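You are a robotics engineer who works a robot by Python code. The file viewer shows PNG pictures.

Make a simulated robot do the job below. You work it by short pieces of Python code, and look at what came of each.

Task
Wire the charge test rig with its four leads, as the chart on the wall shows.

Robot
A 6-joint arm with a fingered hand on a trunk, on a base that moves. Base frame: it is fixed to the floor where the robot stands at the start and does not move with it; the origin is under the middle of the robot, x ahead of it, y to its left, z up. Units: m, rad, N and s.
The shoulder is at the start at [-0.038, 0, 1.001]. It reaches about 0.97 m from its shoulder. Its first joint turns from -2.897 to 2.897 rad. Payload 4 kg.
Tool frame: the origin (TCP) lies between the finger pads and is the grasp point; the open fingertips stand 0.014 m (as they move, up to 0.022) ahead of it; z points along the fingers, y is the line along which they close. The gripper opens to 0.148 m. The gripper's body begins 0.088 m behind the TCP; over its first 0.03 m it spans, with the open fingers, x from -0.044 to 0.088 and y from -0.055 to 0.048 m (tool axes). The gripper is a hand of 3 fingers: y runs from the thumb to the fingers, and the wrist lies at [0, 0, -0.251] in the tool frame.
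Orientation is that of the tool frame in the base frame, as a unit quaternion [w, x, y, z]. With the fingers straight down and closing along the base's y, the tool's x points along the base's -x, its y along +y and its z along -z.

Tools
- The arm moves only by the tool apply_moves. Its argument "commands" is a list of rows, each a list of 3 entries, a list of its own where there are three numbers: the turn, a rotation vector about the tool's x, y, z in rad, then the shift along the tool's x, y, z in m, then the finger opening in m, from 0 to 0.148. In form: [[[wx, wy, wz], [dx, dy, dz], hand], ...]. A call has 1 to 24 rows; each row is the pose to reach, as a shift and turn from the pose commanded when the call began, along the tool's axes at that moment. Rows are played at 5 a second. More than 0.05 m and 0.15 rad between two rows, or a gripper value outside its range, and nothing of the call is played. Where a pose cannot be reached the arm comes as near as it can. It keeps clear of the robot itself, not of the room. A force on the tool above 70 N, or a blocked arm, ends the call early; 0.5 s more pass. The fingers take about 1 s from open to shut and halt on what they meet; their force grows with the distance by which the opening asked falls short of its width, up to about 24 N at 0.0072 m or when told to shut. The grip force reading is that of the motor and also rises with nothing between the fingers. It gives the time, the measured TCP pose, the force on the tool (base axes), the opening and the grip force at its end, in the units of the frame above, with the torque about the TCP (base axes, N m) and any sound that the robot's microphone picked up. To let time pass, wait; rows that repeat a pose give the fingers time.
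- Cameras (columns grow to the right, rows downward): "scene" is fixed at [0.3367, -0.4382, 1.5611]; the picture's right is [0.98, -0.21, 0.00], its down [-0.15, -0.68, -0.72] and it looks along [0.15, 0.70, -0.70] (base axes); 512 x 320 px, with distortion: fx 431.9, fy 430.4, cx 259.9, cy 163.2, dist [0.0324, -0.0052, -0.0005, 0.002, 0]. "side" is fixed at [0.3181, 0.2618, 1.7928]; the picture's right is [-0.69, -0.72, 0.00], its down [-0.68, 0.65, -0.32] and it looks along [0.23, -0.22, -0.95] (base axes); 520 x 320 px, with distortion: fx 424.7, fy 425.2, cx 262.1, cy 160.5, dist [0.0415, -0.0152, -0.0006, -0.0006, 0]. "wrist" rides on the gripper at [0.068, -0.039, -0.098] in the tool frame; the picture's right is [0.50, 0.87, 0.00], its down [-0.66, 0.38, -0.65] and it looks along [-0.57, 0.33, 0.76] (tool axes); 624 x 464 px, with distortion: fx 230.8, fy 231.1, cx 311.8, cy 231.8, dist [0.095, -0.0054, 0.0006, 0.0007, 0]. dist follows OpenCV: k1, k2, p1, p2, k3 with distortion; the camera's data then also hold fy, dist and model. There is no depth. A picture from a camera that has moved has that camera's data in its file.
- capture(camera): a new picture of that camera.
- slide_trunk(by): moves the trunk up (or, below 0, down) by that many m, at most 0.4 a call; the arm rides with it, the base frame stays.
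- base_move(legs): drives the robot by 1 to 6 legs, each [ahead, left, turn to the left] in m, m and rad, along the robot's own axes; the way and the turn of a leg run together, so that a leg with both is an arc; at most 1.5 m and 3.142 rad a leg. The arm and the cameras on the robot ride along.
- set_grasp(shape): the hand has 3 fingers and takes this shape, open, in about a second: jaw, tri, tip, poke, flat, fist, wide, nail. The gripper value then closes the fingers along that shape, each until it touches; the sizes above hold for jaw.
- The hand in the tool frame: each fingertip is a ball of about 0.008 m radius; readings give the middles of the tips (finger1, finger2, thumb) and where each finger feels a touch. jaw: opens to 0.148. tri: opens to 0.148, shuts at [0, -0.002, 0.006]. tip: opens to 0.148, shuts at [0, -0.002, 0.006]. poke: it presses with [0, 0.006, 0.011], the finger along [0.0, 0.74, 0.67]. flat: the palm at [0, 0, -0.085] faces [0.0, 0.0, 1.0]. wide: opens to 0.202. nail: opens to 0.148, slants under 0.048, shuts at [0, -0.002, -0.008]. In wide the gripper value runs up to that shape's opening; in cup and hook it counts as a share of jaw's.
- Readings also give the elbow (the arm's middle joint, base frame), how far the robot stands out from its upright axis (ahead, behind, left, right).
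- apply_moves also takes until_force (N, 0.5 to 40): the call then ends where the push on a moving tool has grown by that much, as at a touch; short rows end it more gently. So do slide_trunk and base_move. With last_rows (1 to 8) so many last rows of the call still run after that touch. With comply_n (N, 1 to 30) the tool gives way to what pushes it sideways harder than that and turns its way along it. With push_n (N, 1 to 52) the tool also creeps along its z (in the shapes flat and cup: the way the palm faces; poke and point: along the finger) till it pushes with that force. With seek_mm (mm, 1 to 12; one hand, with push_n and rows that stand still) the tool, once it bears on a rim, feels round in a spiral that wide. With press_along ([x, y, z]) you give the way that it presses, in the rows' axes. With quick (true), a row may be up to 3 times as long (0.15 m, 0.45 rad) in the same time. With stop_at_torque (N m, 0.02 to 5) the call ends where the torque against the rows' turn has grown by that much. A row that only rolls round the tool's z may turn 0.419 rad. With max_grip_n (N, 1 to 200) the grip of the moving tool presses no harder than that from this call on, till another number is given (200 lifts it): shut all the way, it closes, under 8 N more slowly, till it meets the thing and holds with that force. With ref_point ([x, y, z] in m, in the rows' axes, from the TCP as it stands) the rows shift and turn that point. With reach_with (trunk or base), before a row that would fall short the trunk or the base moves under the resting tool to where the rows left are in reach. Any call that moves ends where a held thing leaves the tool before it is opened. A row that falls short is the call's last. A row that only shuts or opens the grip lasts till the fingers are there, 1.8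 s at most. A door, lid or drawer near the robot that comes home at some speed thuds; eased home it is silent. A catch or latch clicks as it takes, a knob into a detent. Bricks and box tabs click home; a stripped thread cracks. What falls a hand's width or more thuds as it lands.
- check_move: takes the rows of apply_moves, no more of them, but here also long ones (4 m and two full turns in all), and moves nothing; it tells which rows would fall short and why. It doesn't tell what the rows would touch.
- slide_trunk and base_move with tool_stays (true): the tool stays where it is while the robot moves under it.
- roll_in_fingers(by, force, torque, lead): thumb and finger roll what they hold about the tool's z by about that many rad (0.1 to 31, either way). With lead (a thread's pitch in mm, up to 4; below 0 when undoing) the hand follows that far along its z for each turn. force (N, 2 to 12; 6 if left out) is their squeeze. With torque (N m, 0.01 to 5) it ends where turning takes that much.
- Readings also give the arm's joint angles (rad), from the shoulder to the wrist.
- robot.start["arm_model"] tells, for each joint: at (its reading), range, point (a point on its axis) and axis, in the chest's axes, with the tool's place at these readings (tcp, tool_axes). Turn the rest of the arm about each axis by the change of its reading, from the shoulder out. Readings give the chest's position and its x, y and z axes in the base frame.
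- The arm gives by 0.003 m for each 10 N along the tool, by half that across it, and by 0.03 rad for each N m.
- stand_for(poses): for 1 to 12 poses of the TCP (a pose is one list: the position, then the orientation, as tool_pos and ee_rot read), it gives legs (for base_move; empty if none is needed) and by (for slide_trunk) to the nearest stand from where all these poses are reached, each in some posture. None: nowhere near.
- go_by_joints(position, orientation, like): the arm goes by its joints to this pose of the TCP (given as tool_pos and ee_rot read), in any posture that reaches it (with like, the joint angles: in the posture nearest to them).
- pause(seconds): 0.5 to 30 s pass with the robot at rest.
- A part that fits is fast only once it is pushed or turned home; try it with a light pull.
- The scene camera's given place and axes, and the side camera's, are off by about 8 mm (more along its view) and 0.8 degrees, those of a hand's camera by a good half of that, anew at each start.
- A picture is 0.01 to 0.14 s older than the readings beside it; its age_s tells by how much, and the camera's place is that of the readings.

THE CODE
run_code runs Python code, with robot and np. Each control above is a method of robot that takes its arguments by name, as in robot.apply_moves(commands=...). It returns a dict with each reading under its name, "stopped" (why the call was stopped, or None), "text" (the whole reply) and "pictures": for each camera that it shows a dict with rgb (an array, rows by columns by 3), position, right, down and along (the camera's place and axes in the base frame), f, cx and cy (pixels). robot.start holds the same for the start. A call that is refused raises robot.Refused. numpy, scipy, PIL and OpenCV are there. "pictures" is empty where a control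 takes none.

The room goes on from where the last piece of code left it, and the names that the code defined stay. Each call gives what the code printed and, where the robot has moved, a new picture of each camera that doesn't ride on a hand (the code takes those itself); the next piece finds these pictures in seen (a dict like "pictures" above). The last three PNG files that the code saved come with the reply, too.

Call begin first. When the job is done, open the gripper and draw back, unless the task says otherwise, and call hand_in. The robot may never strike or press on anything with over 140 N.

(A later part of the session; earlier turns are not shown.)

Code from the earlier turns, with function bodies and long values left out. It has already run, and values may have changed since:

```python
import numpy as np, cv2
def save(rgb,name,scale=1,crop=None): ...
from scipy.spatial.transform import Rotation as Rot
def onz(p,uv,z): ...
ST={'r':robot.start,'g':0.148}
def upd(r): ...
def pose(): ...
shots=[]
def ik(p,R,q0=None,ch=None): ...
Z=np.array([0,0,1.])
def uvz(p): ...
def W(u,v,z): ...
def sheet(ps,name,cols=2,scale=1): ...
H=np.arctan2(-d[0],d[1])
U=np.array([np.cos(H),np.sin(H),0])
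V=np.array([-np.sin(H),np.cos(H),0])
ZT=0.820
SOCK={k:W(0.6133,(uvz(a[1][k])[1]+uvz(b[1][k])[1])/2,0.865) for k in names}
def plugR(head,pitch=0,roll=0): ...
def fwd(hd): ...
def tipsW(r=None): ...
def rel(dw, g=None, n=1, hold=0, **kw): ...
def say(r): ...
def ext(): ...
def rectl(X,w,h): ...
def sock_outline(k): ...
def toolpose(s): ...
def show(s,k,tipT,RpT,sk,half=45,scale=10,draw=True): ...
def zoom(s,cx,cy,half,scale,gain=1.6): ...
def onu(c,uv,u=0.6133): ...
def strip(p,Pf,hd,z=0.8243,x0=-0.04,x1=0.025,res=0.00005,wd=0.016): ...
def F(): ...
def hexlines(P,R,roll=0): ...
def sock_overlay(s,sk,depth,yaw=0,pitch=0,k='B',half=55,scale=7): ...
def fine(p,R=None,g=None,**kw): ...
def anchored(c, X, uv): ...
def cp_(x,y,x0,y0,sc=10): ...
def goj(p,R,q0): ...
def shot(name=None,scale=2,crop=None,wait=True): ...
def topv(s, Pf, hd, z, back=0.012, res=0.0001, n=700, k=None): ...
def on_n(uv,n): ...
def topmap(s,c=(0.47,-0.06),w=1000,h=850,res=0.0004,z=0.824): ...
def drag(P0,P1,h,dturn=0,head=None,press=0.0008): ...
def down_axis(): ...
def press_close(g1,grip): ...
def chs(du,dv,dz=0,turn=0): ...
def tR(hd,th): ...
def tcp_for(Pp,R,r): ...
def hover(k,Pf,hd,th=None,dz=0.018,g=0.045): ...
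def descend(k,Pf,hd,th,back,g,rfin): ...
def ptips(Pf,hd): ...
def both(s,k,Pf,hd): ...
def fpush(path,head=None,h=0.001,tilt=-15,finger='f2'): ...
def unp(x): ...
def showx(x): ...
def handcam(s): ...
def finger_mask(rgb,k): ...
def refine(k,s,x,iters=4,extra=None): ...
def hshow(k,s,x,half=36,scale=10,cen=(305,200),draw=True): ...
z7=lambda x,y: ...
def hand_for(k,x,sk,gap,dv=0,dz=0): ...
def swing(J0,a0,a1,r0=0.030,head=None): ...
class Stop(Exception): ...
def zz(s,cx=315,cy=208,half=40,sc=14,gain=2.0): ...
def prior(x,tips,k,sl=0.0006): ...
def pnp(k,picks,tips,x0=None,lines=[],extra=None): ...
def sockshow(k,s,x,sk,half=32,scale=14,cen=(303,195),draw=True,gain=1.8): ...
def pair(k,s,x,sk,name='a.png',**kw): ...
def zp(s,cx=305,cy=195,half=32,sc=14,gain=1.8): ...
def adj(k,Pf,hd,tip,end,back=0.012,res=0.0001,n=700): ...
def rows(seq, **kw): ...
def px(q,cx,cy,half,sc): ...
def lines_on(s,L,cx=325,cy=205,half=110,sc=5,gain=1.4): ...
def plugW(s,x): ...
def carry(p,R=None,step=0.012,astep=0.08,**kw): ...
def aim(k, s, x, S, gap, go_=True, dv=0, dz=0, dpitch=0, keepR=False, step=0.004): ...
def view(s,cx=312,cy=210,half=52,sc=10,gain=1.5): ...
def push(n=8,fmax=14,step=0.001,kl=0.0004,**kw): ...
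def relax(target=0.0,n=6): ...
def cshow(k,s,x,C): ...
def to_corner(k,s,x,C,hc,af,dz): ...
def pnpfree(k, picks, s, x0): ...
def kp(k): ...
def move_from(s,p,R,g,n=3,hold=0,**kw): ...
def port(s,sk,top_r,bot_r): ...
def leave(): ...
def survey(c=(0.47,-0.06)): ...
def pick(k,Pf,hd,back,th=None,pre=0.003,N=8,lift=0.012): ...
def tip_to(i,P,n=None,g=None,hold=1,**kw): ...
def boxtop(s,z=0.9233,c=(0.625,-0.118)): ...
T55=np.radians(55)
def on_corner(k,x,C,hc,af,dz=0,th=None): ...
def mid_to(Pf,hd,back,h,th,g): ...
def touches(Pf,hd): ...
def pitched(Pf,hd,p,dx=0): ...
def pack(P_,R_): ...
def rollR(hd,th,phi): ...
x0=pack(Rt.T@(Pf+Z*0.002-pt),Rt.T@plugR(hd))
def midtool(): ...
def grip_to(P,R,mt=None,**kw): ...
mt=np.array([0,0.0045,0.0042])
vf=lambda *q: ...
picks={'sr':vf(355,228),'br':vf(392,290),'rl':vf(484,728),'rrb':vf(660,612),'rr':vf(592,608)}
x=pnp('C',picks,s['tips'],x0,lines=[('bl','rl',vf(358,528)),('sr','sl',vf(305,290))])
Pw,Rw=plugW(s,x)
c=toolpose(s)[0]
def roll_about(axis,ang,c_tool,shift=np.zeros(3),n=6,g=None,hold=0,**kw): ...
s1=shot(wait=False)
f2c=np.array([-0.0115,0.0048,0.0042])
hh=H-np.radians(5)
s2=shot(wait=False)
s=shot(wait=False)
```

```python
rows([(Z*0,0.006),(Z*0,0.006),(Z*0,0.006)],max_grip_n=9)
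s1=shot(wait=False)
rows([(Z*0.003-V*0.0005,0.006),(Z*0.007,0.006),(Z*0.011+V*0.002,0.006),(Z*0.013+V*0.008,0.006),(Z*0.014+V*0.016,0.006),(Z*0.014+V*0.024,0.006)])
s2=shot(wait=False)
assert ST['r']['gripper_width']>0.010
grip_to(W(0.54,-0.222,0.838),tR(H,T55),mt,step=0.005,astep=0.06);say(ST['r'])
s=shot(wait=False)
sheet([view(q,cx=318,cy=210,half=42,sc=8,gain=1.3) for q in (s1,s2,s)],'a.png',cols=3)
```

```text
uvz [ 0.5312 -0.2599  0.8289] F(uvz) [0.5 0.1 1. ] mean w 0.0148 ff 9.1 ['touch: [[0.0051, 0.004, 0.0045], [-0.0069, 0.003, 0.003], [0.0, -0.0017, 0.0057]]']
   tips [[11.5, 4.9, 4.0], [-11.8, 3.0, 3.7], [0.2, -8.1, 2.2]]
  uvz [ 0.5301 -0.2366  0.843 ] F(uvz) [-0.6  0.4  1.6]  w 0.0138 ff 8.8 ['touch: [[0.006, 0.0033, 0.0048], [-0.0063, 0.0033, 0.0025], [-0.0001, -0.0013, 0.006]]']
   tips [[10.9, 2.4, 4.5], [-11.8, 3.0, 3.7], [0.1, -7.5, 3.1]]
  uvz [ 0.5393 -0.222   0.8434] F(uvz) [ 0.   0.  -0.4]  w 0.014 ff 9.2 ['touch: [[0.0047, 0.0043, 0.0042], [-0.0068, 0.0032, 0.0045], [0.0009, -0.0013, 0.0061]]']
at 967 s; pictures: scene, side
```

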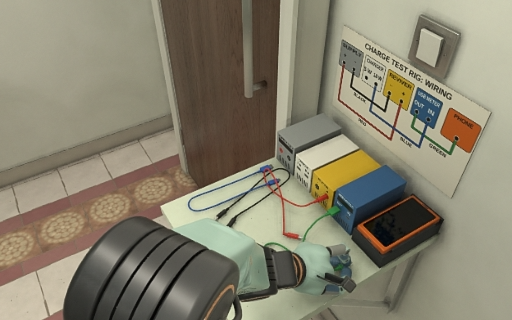

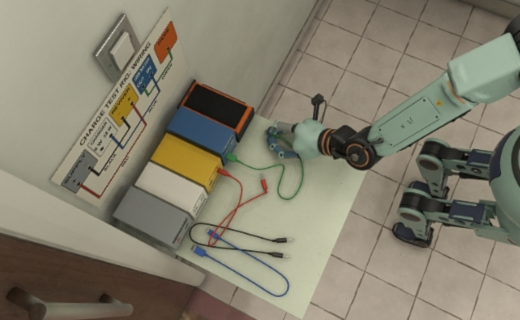

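```python
sheet([view(q,cx=318,cy=210,half=42,sc=8,gain=1.3) for q in (s1,s2)],'b.png')
save(view(s,cx=318,cy=210,half=42,sc=12,gain=1.4),'c.png')
```

```text
at 967 s; pictures: b.png, c.png
```

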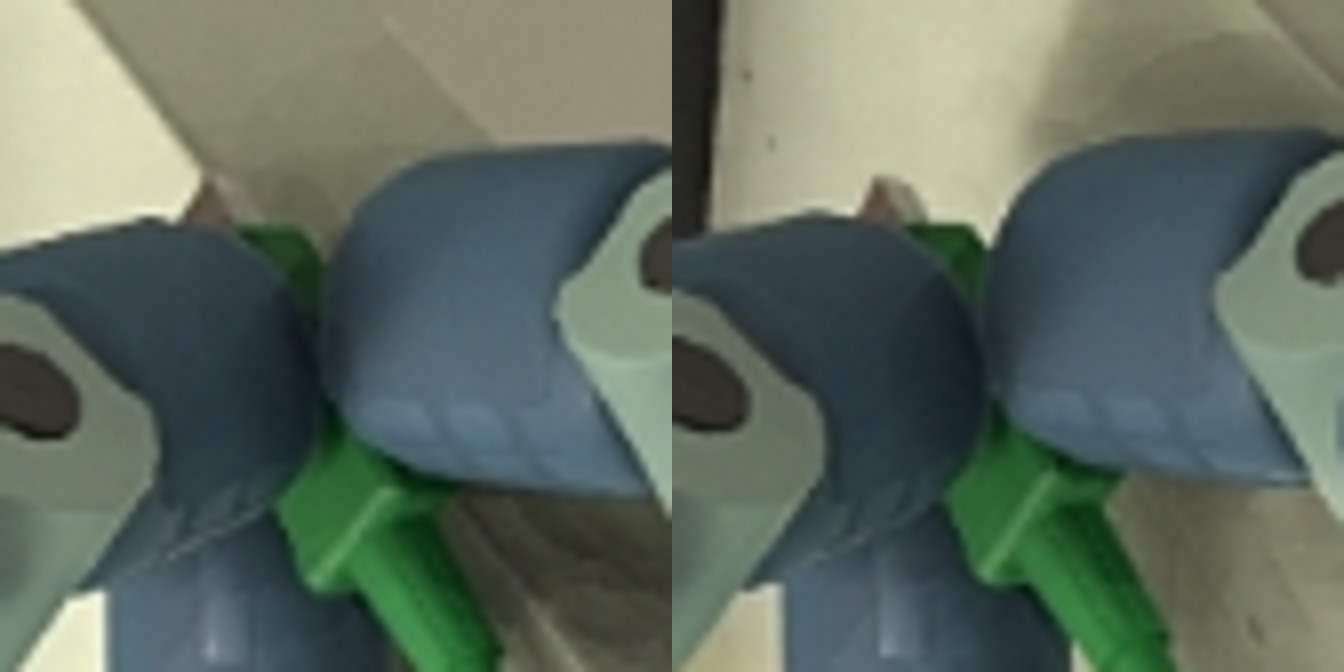

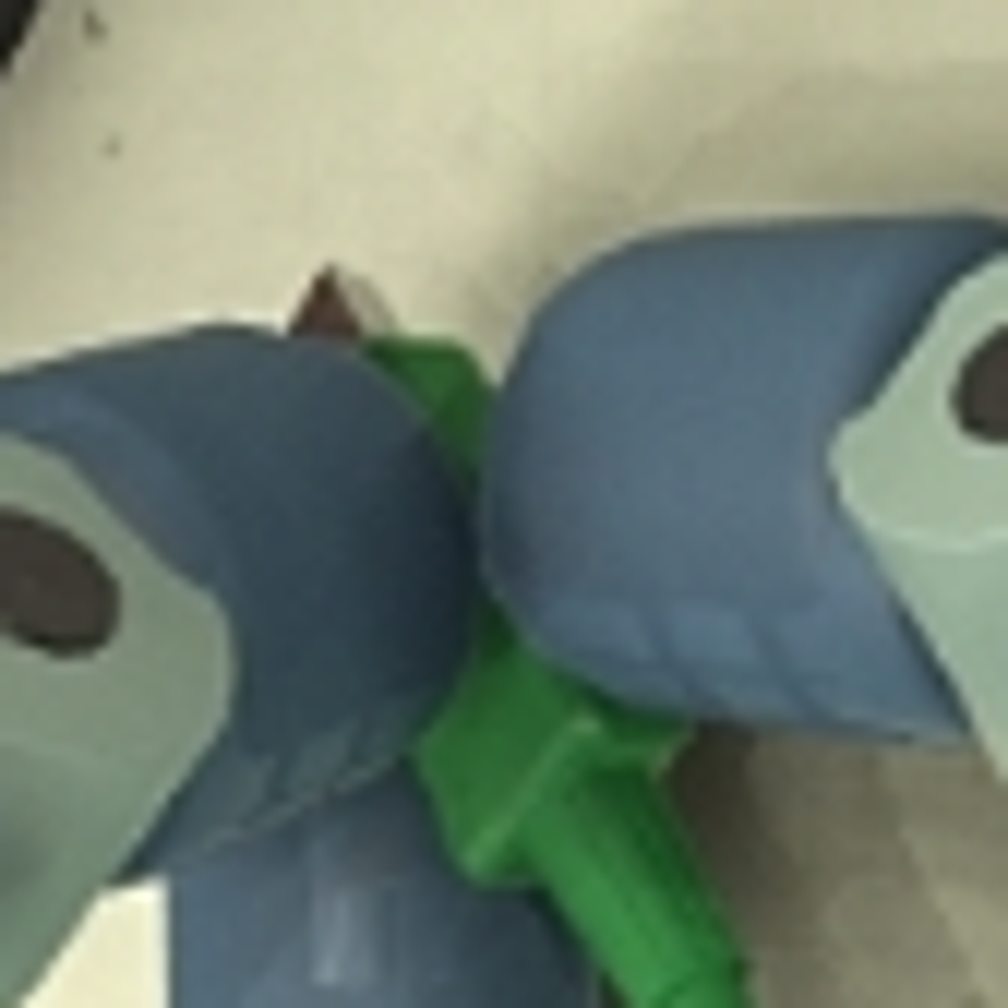

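```python
vf=lambda *q:px(q,318,210,42,12)
picks={'sr':vf(332,265),'srb':vf(368,268),'br':vf(372,340),'brb':vf(465,342),'rl':vf(472,872),'rr':vf(585,722),'rrb':vf(690,728),'end':vf(700,1003)}
x=pnp('C',picks,s['tips'],x,lines=[('bl','rl',vf(415,755)),('sr','sl',vf(290,328))])
Pw,Rw=plugW(s,x);print('tips in plug frame',((tipsW()-Pw)@Rw*1000).round(1).tolist(),uvz(Pw),np.degrees(Rot.from_matrix(plugR(H).T@Rw).as_euler('ZYX')).round(1))
s2=shot()
sheet([hshow('C',q,x,half=46,scale=9,cen=(318,212)) for q in (s,s2)],'a.png')
p,R=hand_for('C',x,'PH',0.010)
print(uvz(p),ik(p,R),np.degrees(np.arccos(-R[2,2])))
```

```text
plug in hand: front face fwd/left/up mm [16.4  0.5 -9.6] yaw,pitch,roll deg [ -0.9 -15.   -3.4]
  res [-0.2 -0.4  1.  -0.2 -1.1 -0.6 -0.2  0.4  0.5  0.6  0.9  0.6  0.4 -0.6
 -0.6 -0.8 -0.8  0.4  0.2 -0.2 -0.7 -0.2]
  sd [0.4 0.4 0.6 0.7 0.8 2. ]
tips in plug frame [[-16.3, -10.8, -0.6], [-16.3, 11.7, 0.8], [-11.3, -0.8, 10.1]] [ 0.5566 -0.222   0.8367] [-0.9  5.  -2.7]
[ 0.579  -0.2155  0.87  ] (array([-0.5234,  0.5877,  0.    ,  1.808 , -2.3004,  0.6324, -0.5099]), 8.139801513427546e-11) 60.061451999900484
at 967 s; pictures: scene, side, a.png
```

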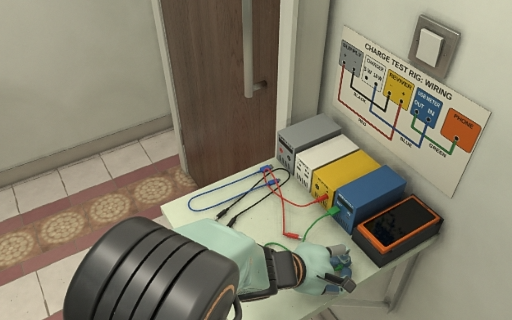

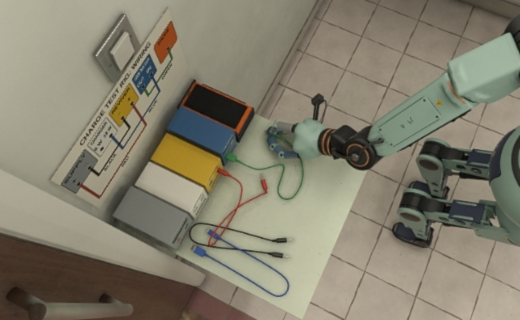

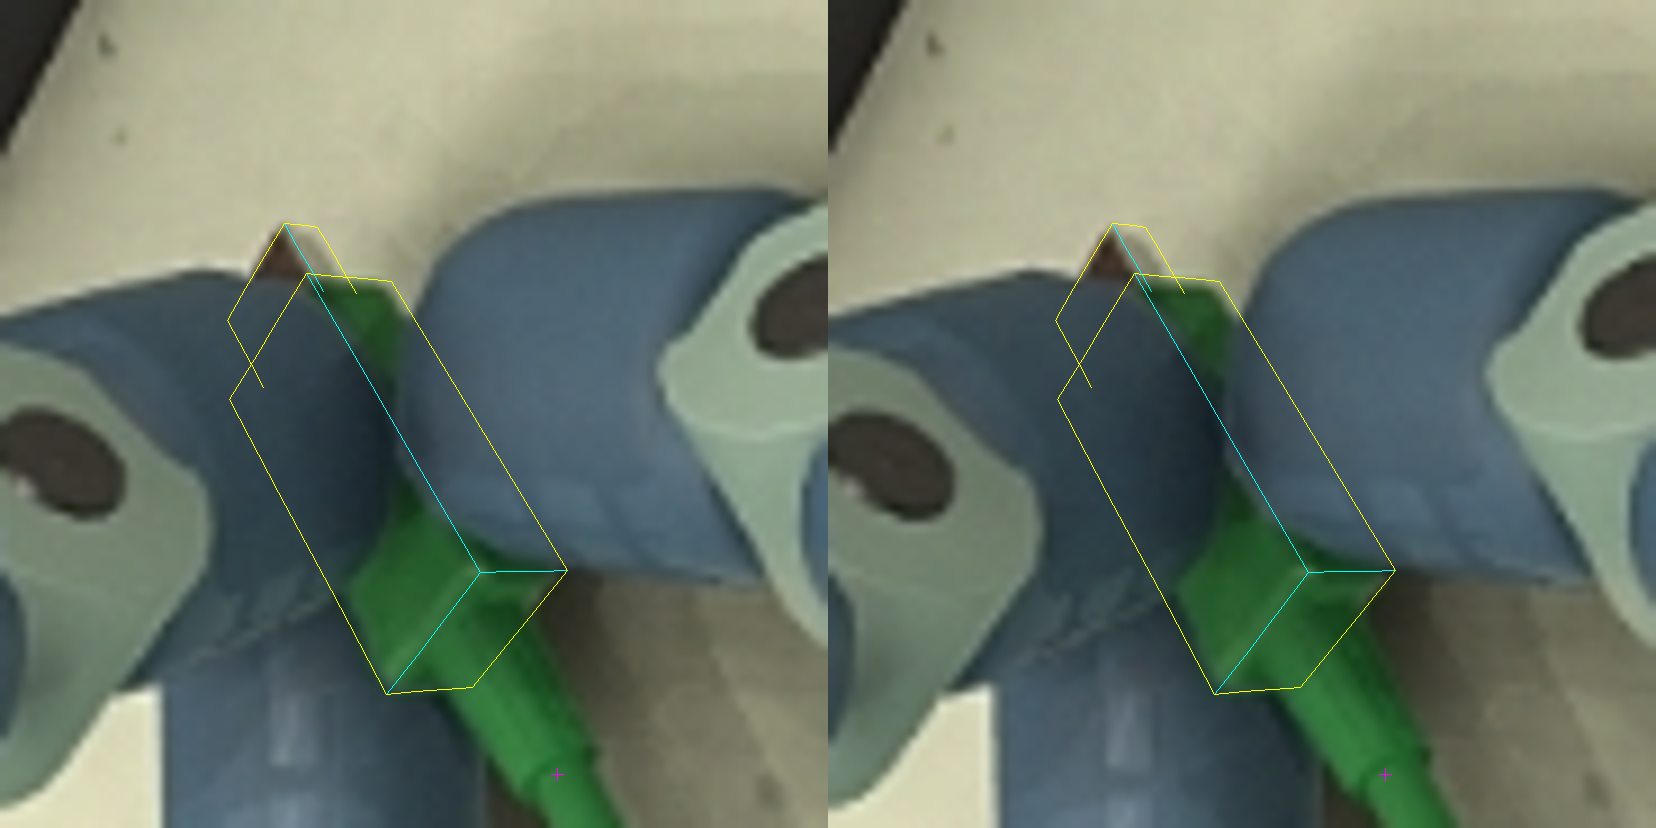

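```python
p,R=hand_for('C',x,'PH',0.006)
carry(p-U*0.02,R,step=0.008,astep=0.06,max_grip_n=12);say(ST['r'])
carry(p,R,step=0.005);say(ST['r'])
s=shot();say(ST['r'])
pair('C',s,x,'PH',name='d.png',half=44,scale=10,cen=(314,208),gain=1.7)
```

```text
uvz [ 0.5626 -0.215   0.8706] F(uvz) [-0.3  0.1 -0.3]  w 0.0133 ff 12.1 ['touch: [[0.0044, 0.0037, 0.0043], [-0.0066, 0.0031, 0.004], [0.0007, -0.0018, 0.0053]]']
  uvz [ 0.5833 -0.2155  0.87  ] F(uvz) [-0.  -0.3  0.2]  w 0.0139 ff 11.8 ['touch: [[0.0044, 0.0046, 0.0041], [-0.0073, 0.0034, 0.004], [0.0014, -0.0009, 0.0052]]']
  uvz [ 0.5832 -0.2157  0.87  ] F(uvz) [ 0.2  0.2 -0.2] mean w 0.014 ff 12.1 ['touch: [[0.0045, 0.0043, 0.0046], [-0.0074, 0.0037, 0.0042], [0.001, -0.0007, 0.0047]]']
  tip rel socket mm [-5.7 -0.4  0.4] yaw,-pitch,roll [ 0.2  0.1 -0.3]
  tip rel socket mm [-5.7 -0.4  0.4] yaw,-pitch,roll [ 0.2  0.1 -0.3]
at 971 s; pictures: scene, side, d.png
```

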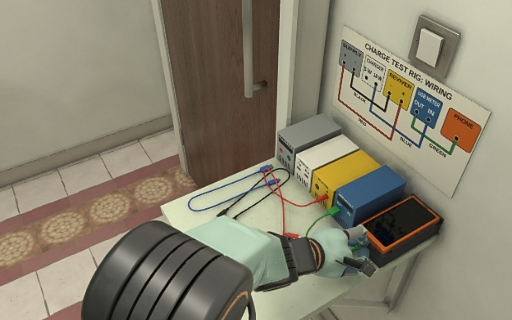

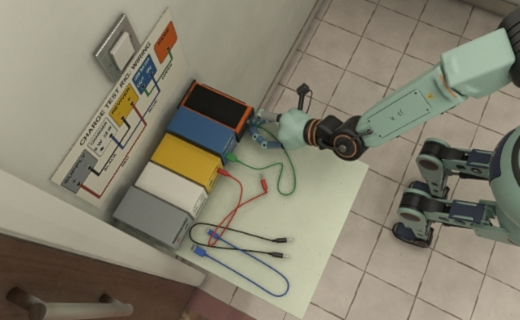

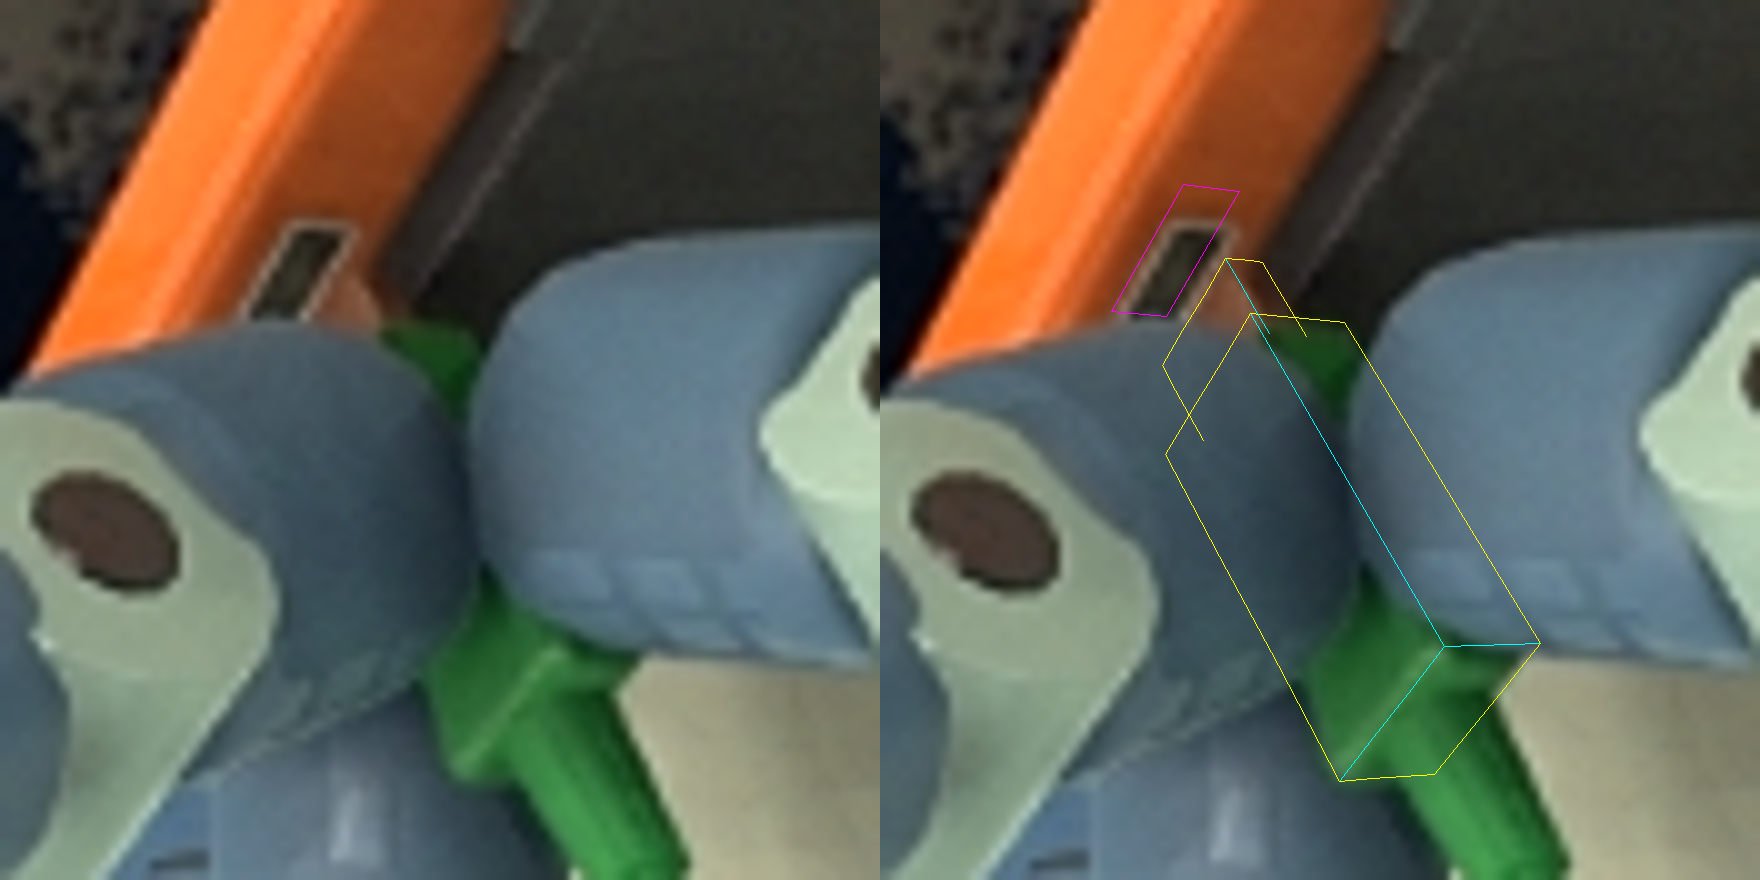

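```python
vf=sockshow.f
picks={'sr':vf(345,262),'br':vf(382,325),'brb':vf(470,330),'rl':vf(462,772),'rr':vf(555,652),'rrb':vf(640,655),'end':vf(655,885)}
x=pnp('C',picks,s['tips'],x,lines=[('bl','rl',vf(428,680)),('sr','sl',vf(312,318))])
c=toolpose(s)[0]
for u_ in (0.6133,0.6113):
    a,b=onu(c,vf(288,219),u_),onu(c,vf(361,225),u_);print(u_,uvz(a),uvz(b))
S=port(s,'PH',vf(292,222),vf(357,227))
# the earlier view of the same corners, before the base moved
sold=[q for q in shots if abs(uvz(q['tp'])[0]-0.5759)<0.0003 and abs(uvz(q['tp'])[1]+0.2152)<0.0003][-1]
print(SOCK['PH'],uvz(SOCK['PH']))
aim('C',s,x,S,0.004)
s=shot();say(ST['r'])
SOCK0=dict(SOCK);SOCK['PH']=S
pair('C',s,x,'PH',name='a.png',half=30,scale=14,cen=(308,198),gain=1.7)
```

```text
plug in hand: front face fwd/left/up mm [ 16.3   0.5 -10.2] yaw,pitch,roll deg [ -2.6 -14.6  -6.3]
  res [ 1.  -0.7 -0.9 -0.3 -1.5 -0.6  1.2  0.5  1.   0.8  1.3 -0.7 -1.2 -0.9
 -1.7  1.   0.2 -0.5 -0.6 -0.4]
  sd [0.4 0.4 0.6 0.8 0.8 2. ]
0.6133 [ 0.6133 -0.2168  0.8667] [ 0.6133 -0.217   0.8616]
0.6113 [ 0.6113 -0.2183  0.8685] [ 0.6113 -0.2185  0.8635]
  port [ 0.6133 -0.2118  0.8641] vs [ 0.6133 -0.2144  0.865 ] h 4.6 model w,h [9.8 4. ]
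[0.6497 0.0049 0.865 ] [ 0.6133 -0.2144  0.865 ]
  aim: shift mm [ 1.7  2.3 -0.8] turn deg [-0.2 -2.7  1.6] hand tilt 60.0 TCP [ 0.585  -0.2137  0.8696]
  uvz [ 0.5864 -0.2151  0.8681] F(uvz) [ 0.2 -0.2  0.3]  w 0.014 ff 11.6 ['touch: [[0.0051, 0.0036, 0.0039], [-0.0072, 0.0019, 0.0037], [0.0014, -0.0006, 0.0043]]']
  uvz [ 0.5862 -0.2147  0.8683] F(uvz) [ 0.  -0.  -0.2] mean w 0.0134 ff 11.8 ['touch: [[0.0054, 0.0044, 0.0041], [-0.0078, 0.0035, 0.0038], [0.001, -0.0007, 0.0055]]']
  tip rel socket mm [-3.2 -2.1 -0.9] yaw,-pitch,roll [-0.3 -0.2  0.4]
  tip rel socket mm [-3.2 -2.1 -0.9] yaw,-pitch,roll [-0.3 -0.2  0.4]
at 972 s; pictures: scene, side, a.png
```

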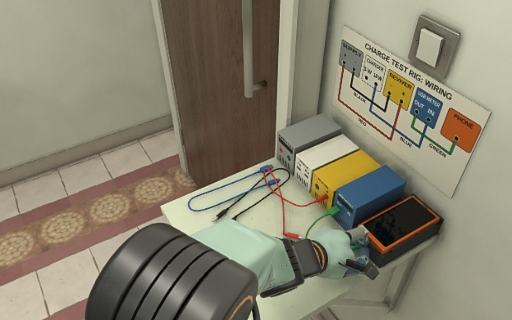

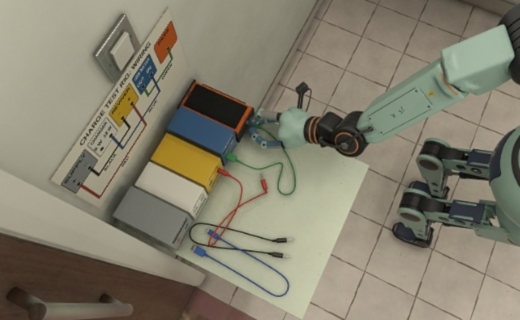

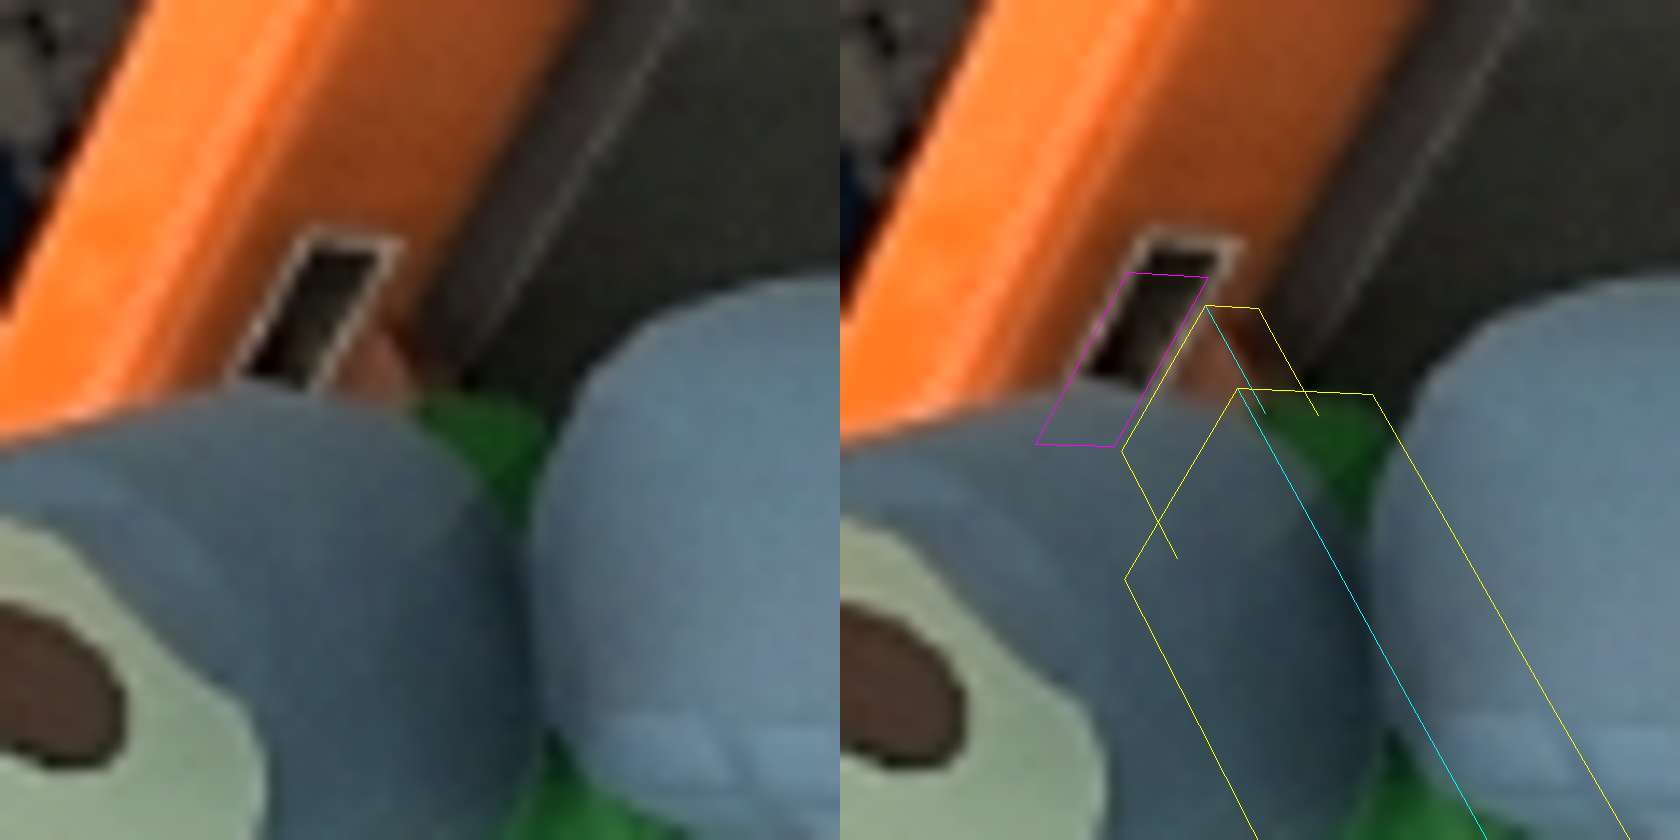

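```python
vf=sockshow.f
S=port(s,'PH',vf(316,238),vf(394,245))
x[:3]+=[0,0.0001,-0.0003]
aim('C',s,x,S,0.001,keepR=True,step=0.001)
s=shot();say(ST['r'])
SOCK['PH']=S
pair('C',s,x,'PH',name='a.png',half=24,scale=16,cen=(308,195),gain=1.7)
```

```text
port [ 0.6133 -0.2136  0.8636] vs [ 0.6133 -0.2118  0.8641] h 3.9 model w,h [9.8 4. ]
  aim: shift mm [2.1 0.1 0.8] turn deg [0. 0. 0.] hand tilt 60.2 TCP [ 0.5879 -0.2156  0.8694]
  uvz [ 0.5872 -0.2137  0.8698] F(uvz) [-1.9 -0.3 -0.6]  w 0.0137 ff 12.3 ['touch: [[0.0048, 0.004, 0.004], [-0.0068, 0.0037, 0.003], [0.0008, -0.0013, 0.0067]]']
  uvz [ 0.5873 -0.2137  0.8699] F(uvz) [-1.2 -0.6 -0.1] mean w 0.0137 ff 12.0 ['touch: [[0.0049, 0.0044, 0.0047], [-0.0066, 0.0041, 0.0028], [0.002, -0.0003, 0.0061]]']
  tip rel socket mm [-1.4  1.1  0.4] yaw,-pitch,roll [-0.2 -0.2  0.3]
  tip rel socket mm [-1.4  1.1  0.4] yaw,-pitch,roll [-0.2 -0.2  0.3]
at 973 s; pictures: scene, side, a.png
```

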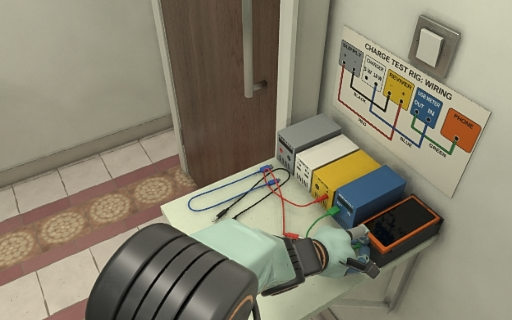

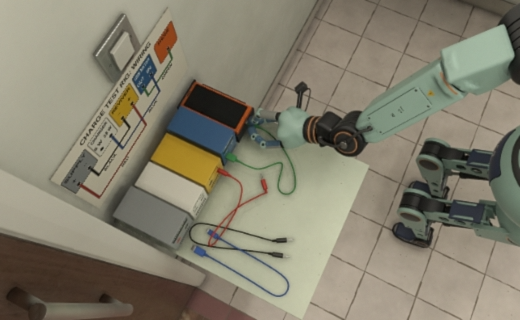

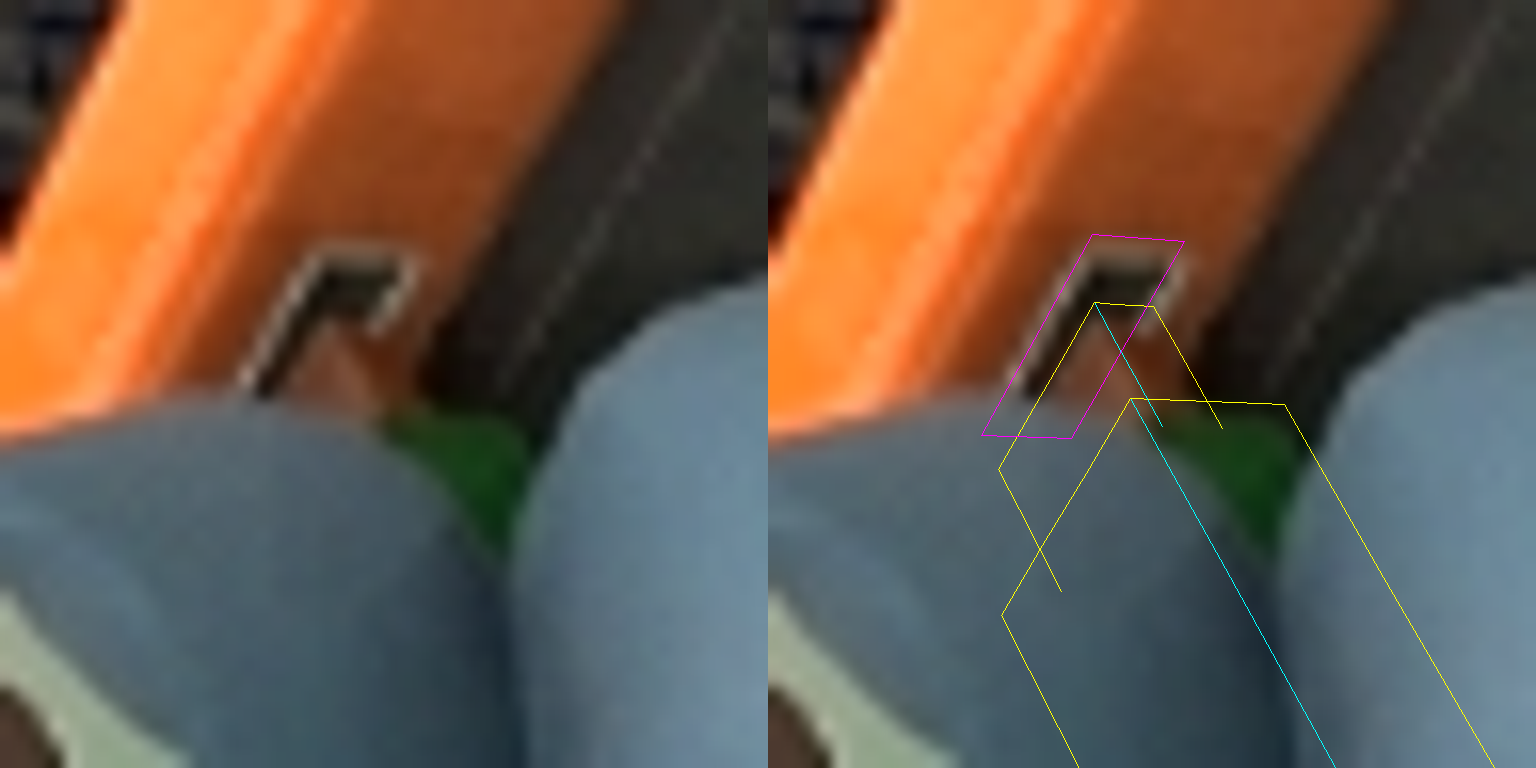

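```python
rel(-U*0.0012,hold=1);rel(-V*0.0020+Z*0.0009,hold=2);s1=shot(wait=False)
rel(U*0.0012,hold=3);s=shot(wait=False)
sheet([view(q,cx=308,cy=195,half=24,sc=16,gain=1.7) for q in (s1,s)],'a.png')
```

```text
uvz [ 0.5866 -0.2137  0.8706] F(uvz) [ 0.3 -0.2  0.5]  w 0.0137 ff 11.9 ['touch: [[0.0053, 0.0041, 0.0037], [-0.0074, 0.0043, 0.003], [0.0003, -0.0015, 0.0058]]']
  uvz [ 0.5865 -0.2165  0.8702] F(uvz) [-0.2  0.2  0.1] mean w 0.0138 ff 12.2 ['touch: [[0.0049, 0.0041, 0.0042], [-0.0072, 0.0043, 0.0042], [0.0011, -0.0008, 0.0065]]']
  uvz [ 0.5884 -0.2152  0.8719] F(uvz) [-1.1  0.3 -0.2] mean w 0.0138 ff 11.7 ['touch: [[0.0045, 0.0051, 0.0044], [-0.0064, 0.0041, 0.0037], [0.0013, -0.001, 0.0053]]']
at 976 s; pictures: scene, side, a.png
```

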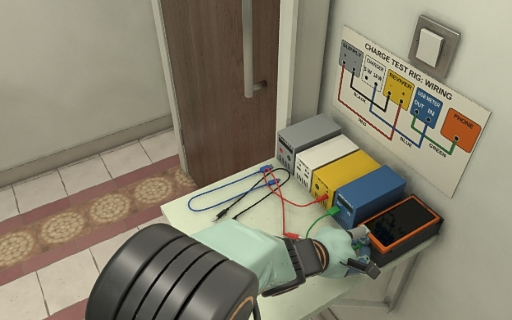

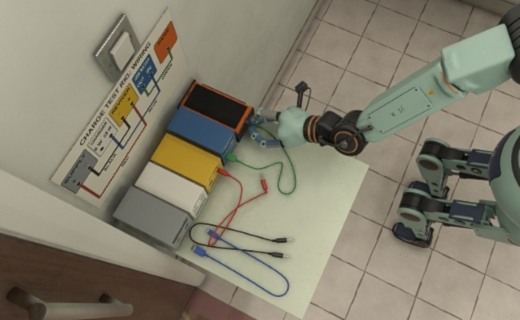

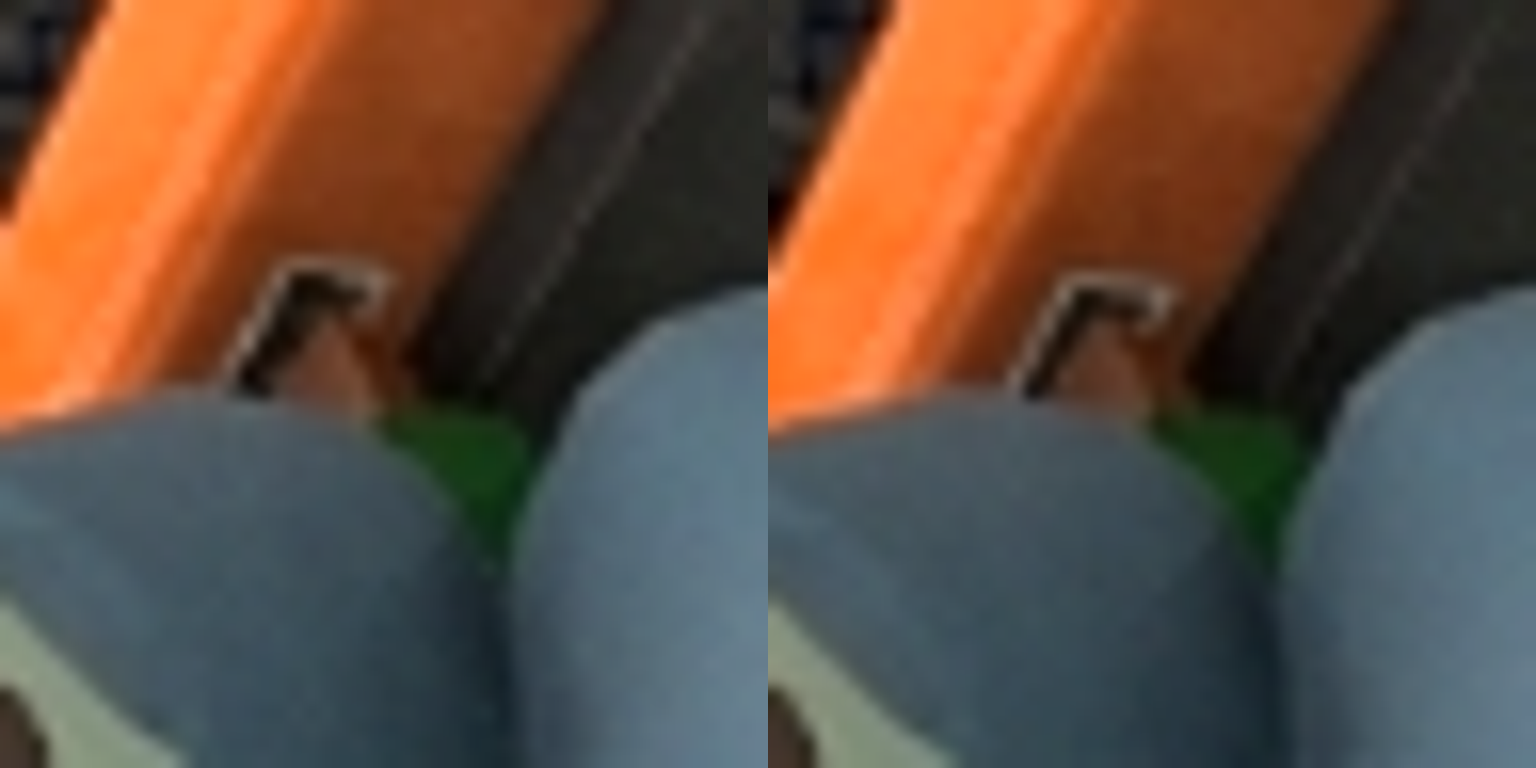

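```python
rel(-U*0.0008,hold=1);rel(-V*0.0006+Z*0.0011,hold=2);s1=shot(wait=False)
rel(U*0.0012,hold=3);s=shot(wait=False)
sheet([view(q,cx=308,cy=195,half=24,sc=16,gain=1.7) for q in (s1,s)],'b.png')
```

```text
uvz [ 0.5884 -0.2151  0.8718] F(uvz) [ 0.3  0.3 -0.1]  w 0.0137 ff 11.7 ['touch: [[0.0051, 0.0049, 0.0038], [-0.007, 0.004, 0.0038], [0.0004, -0.0009, 0.0061]]']
  uvz [ 0.5868 -0.2163  0.8724] F(uvz) [-0.1  0.3 -0.6] mean w 0.0136 ff 12.1 ['touch: [[0.0049, 0.0053, 0.0041], [-0.0067, 0.0043, 0.0045], [0.0007, -0.0011, 0.006]]']
  uvz [ 0.5872 -0.2154  0.8719] F(uvz) [-1.  -0.1 -0.3] mean w 0.0137 ff 12.3 ['touch: [[0.005, 0.0056, 0.0045], [-0.0066, 0.0043, 0.0043], [0.0003, -0.0013, 0.0061]]']
at 979 s; pictures: scene, side, b.png
```

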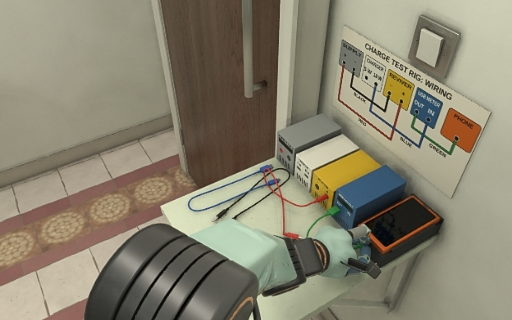

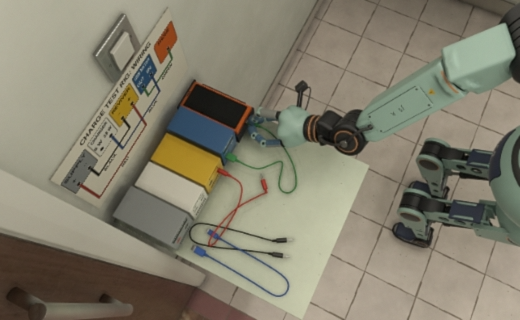

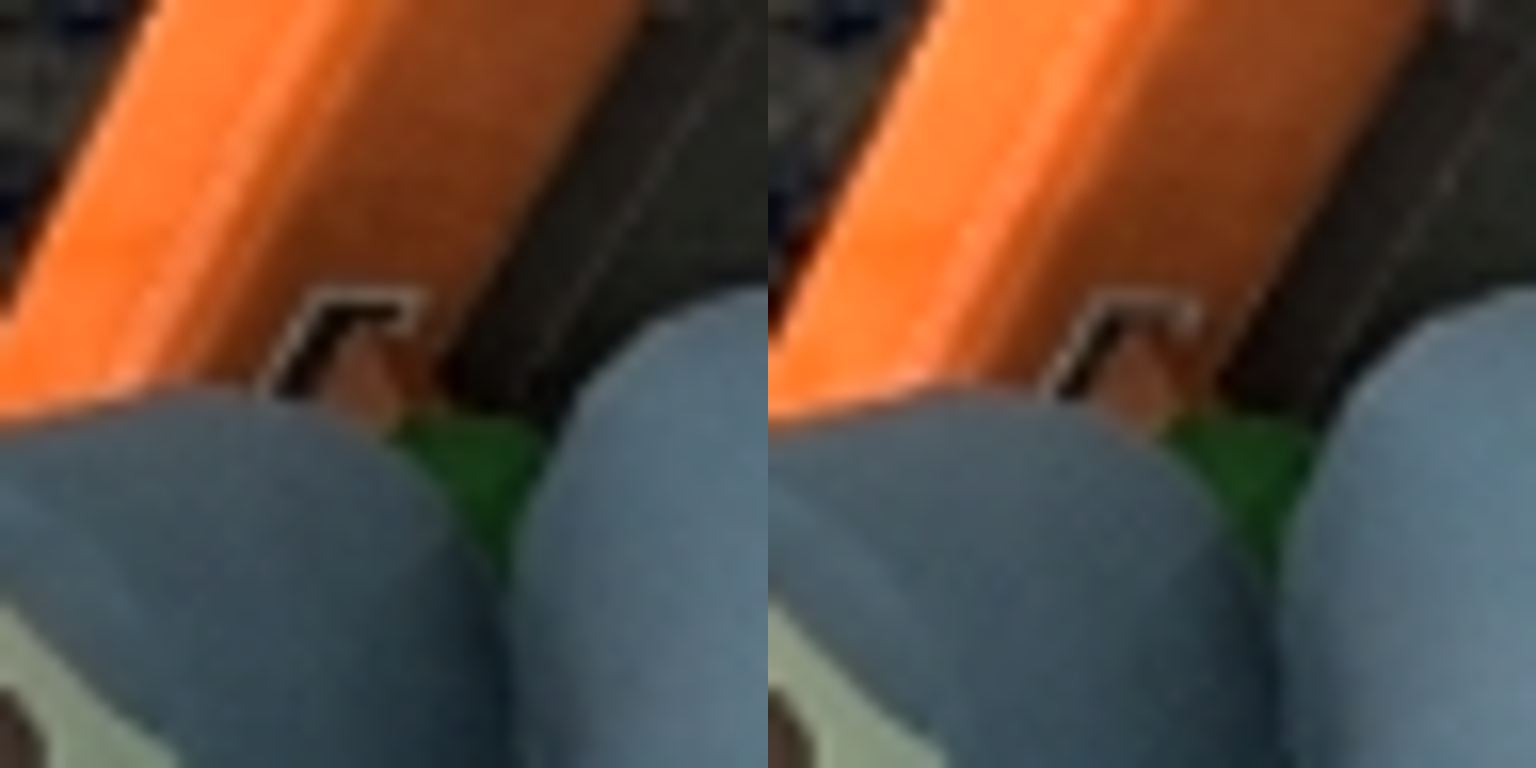

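```python
ss=[s]
for i in range(2):
    rel(U*0.001,hold=3);ss.append(shot(wait=False))
sheet([view(q,cx=314,cy=208,half=40,sc=8,gain=1.7) for q in ss],'a.png',cols=3)
```

```text
uvz [ 0.5875 -0.2158  0.872 ] F(uvz) [-1.6  0.5 -0.3] mean w 0.0137 ff 12.2 ['touch: [[0.0053, 0.0045, 0.0038], [-0.0073, 0.0042, 0.0045], [0.0016, -0.0015, 0.0054]]']
  uvz [ 0.5886 -0.2163  0.8728] F(uvz) [-2.2  0.1 -0.5] mean w 0.0147 ff 12.3 ['touch: [[0.0048, 0.0036, 0.0044], [-0.0066, 0.0025, 0.0032], [-0.0005, 0.0001, 0.0036]]']
at 981 s; pictures: scene, side, a.png
```

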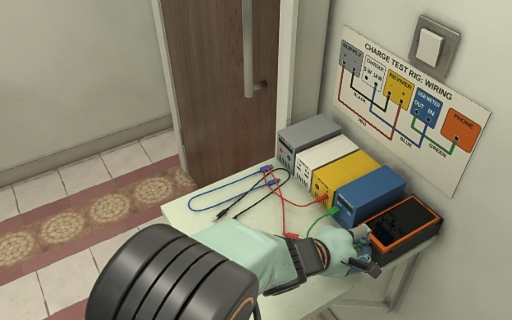

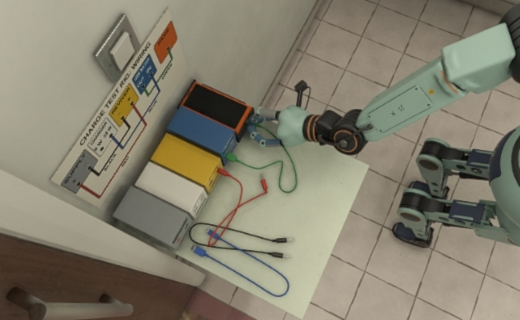

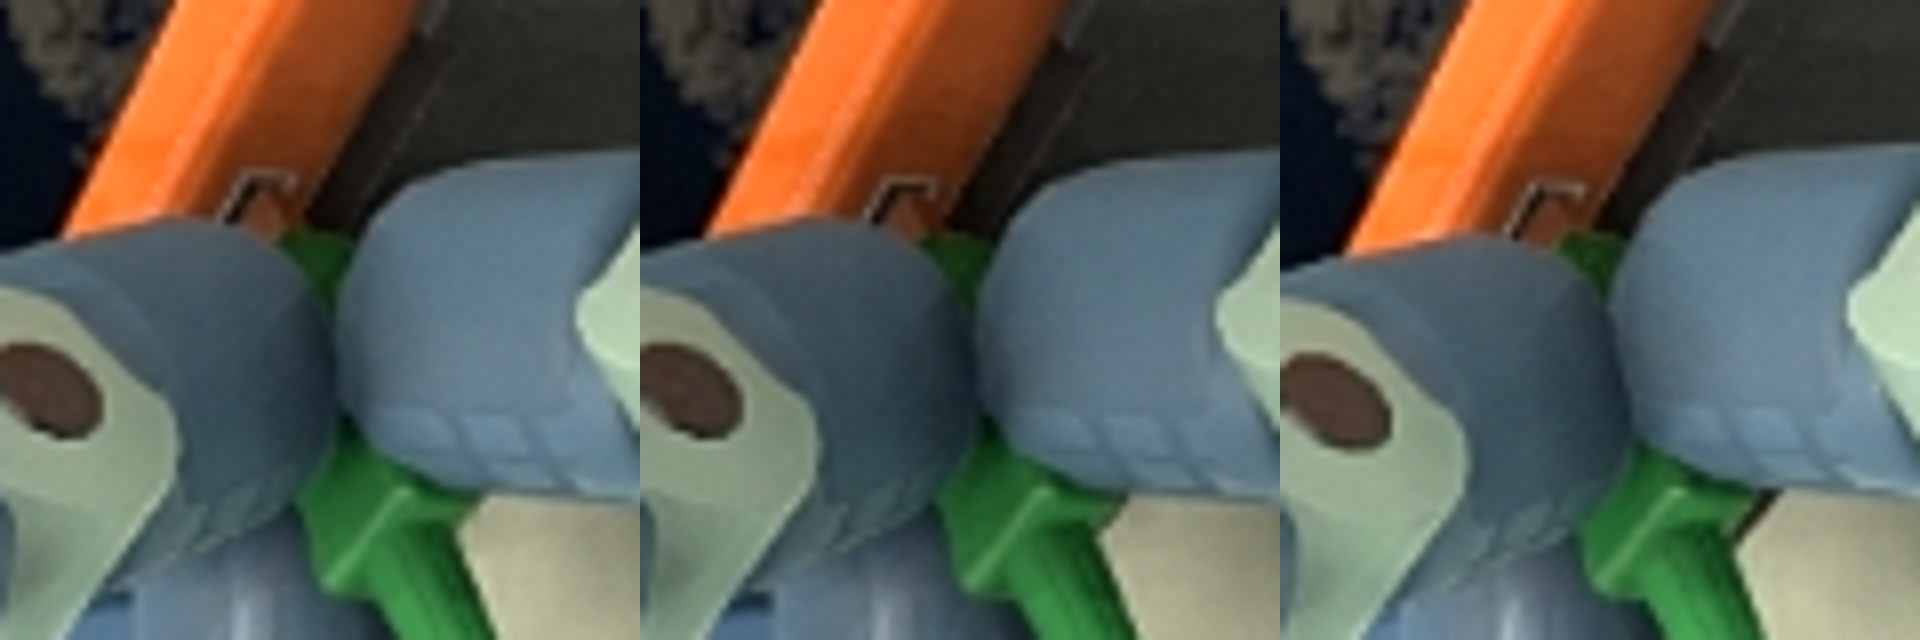

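```python
rel(-U*0.0045,n=3,hold=2);s=shot();say(ST['r'])
save(view(s,cx=314,cy=210,half=44,sc=12,gain=1.8),'b.png')
```

```text
uvz [ 0.5846 -0.2162  0.8707] F(uvz) [0.2 0.2 0.2] mean w 0.014 ff 12.1 ['touch: [[0.0046, 0.0039, 0.0051], [-0.0064, 0.0029, 0.0045], [0.0001, -0.0005, 0.005]]']
  uvz [ 0.5848 -0.2161  0.8708] F(uvz) [-0.4 -0.1  0.1] mean w 0.014 ff 11.9 ['touch: [[0.0045, 0.0042, 0.0042], [-0.0071, 0.0029, 0.0033], [0.0002, -0.0009, 0.0048]]']
at 983 s; pictures: scene, side, b.png
```

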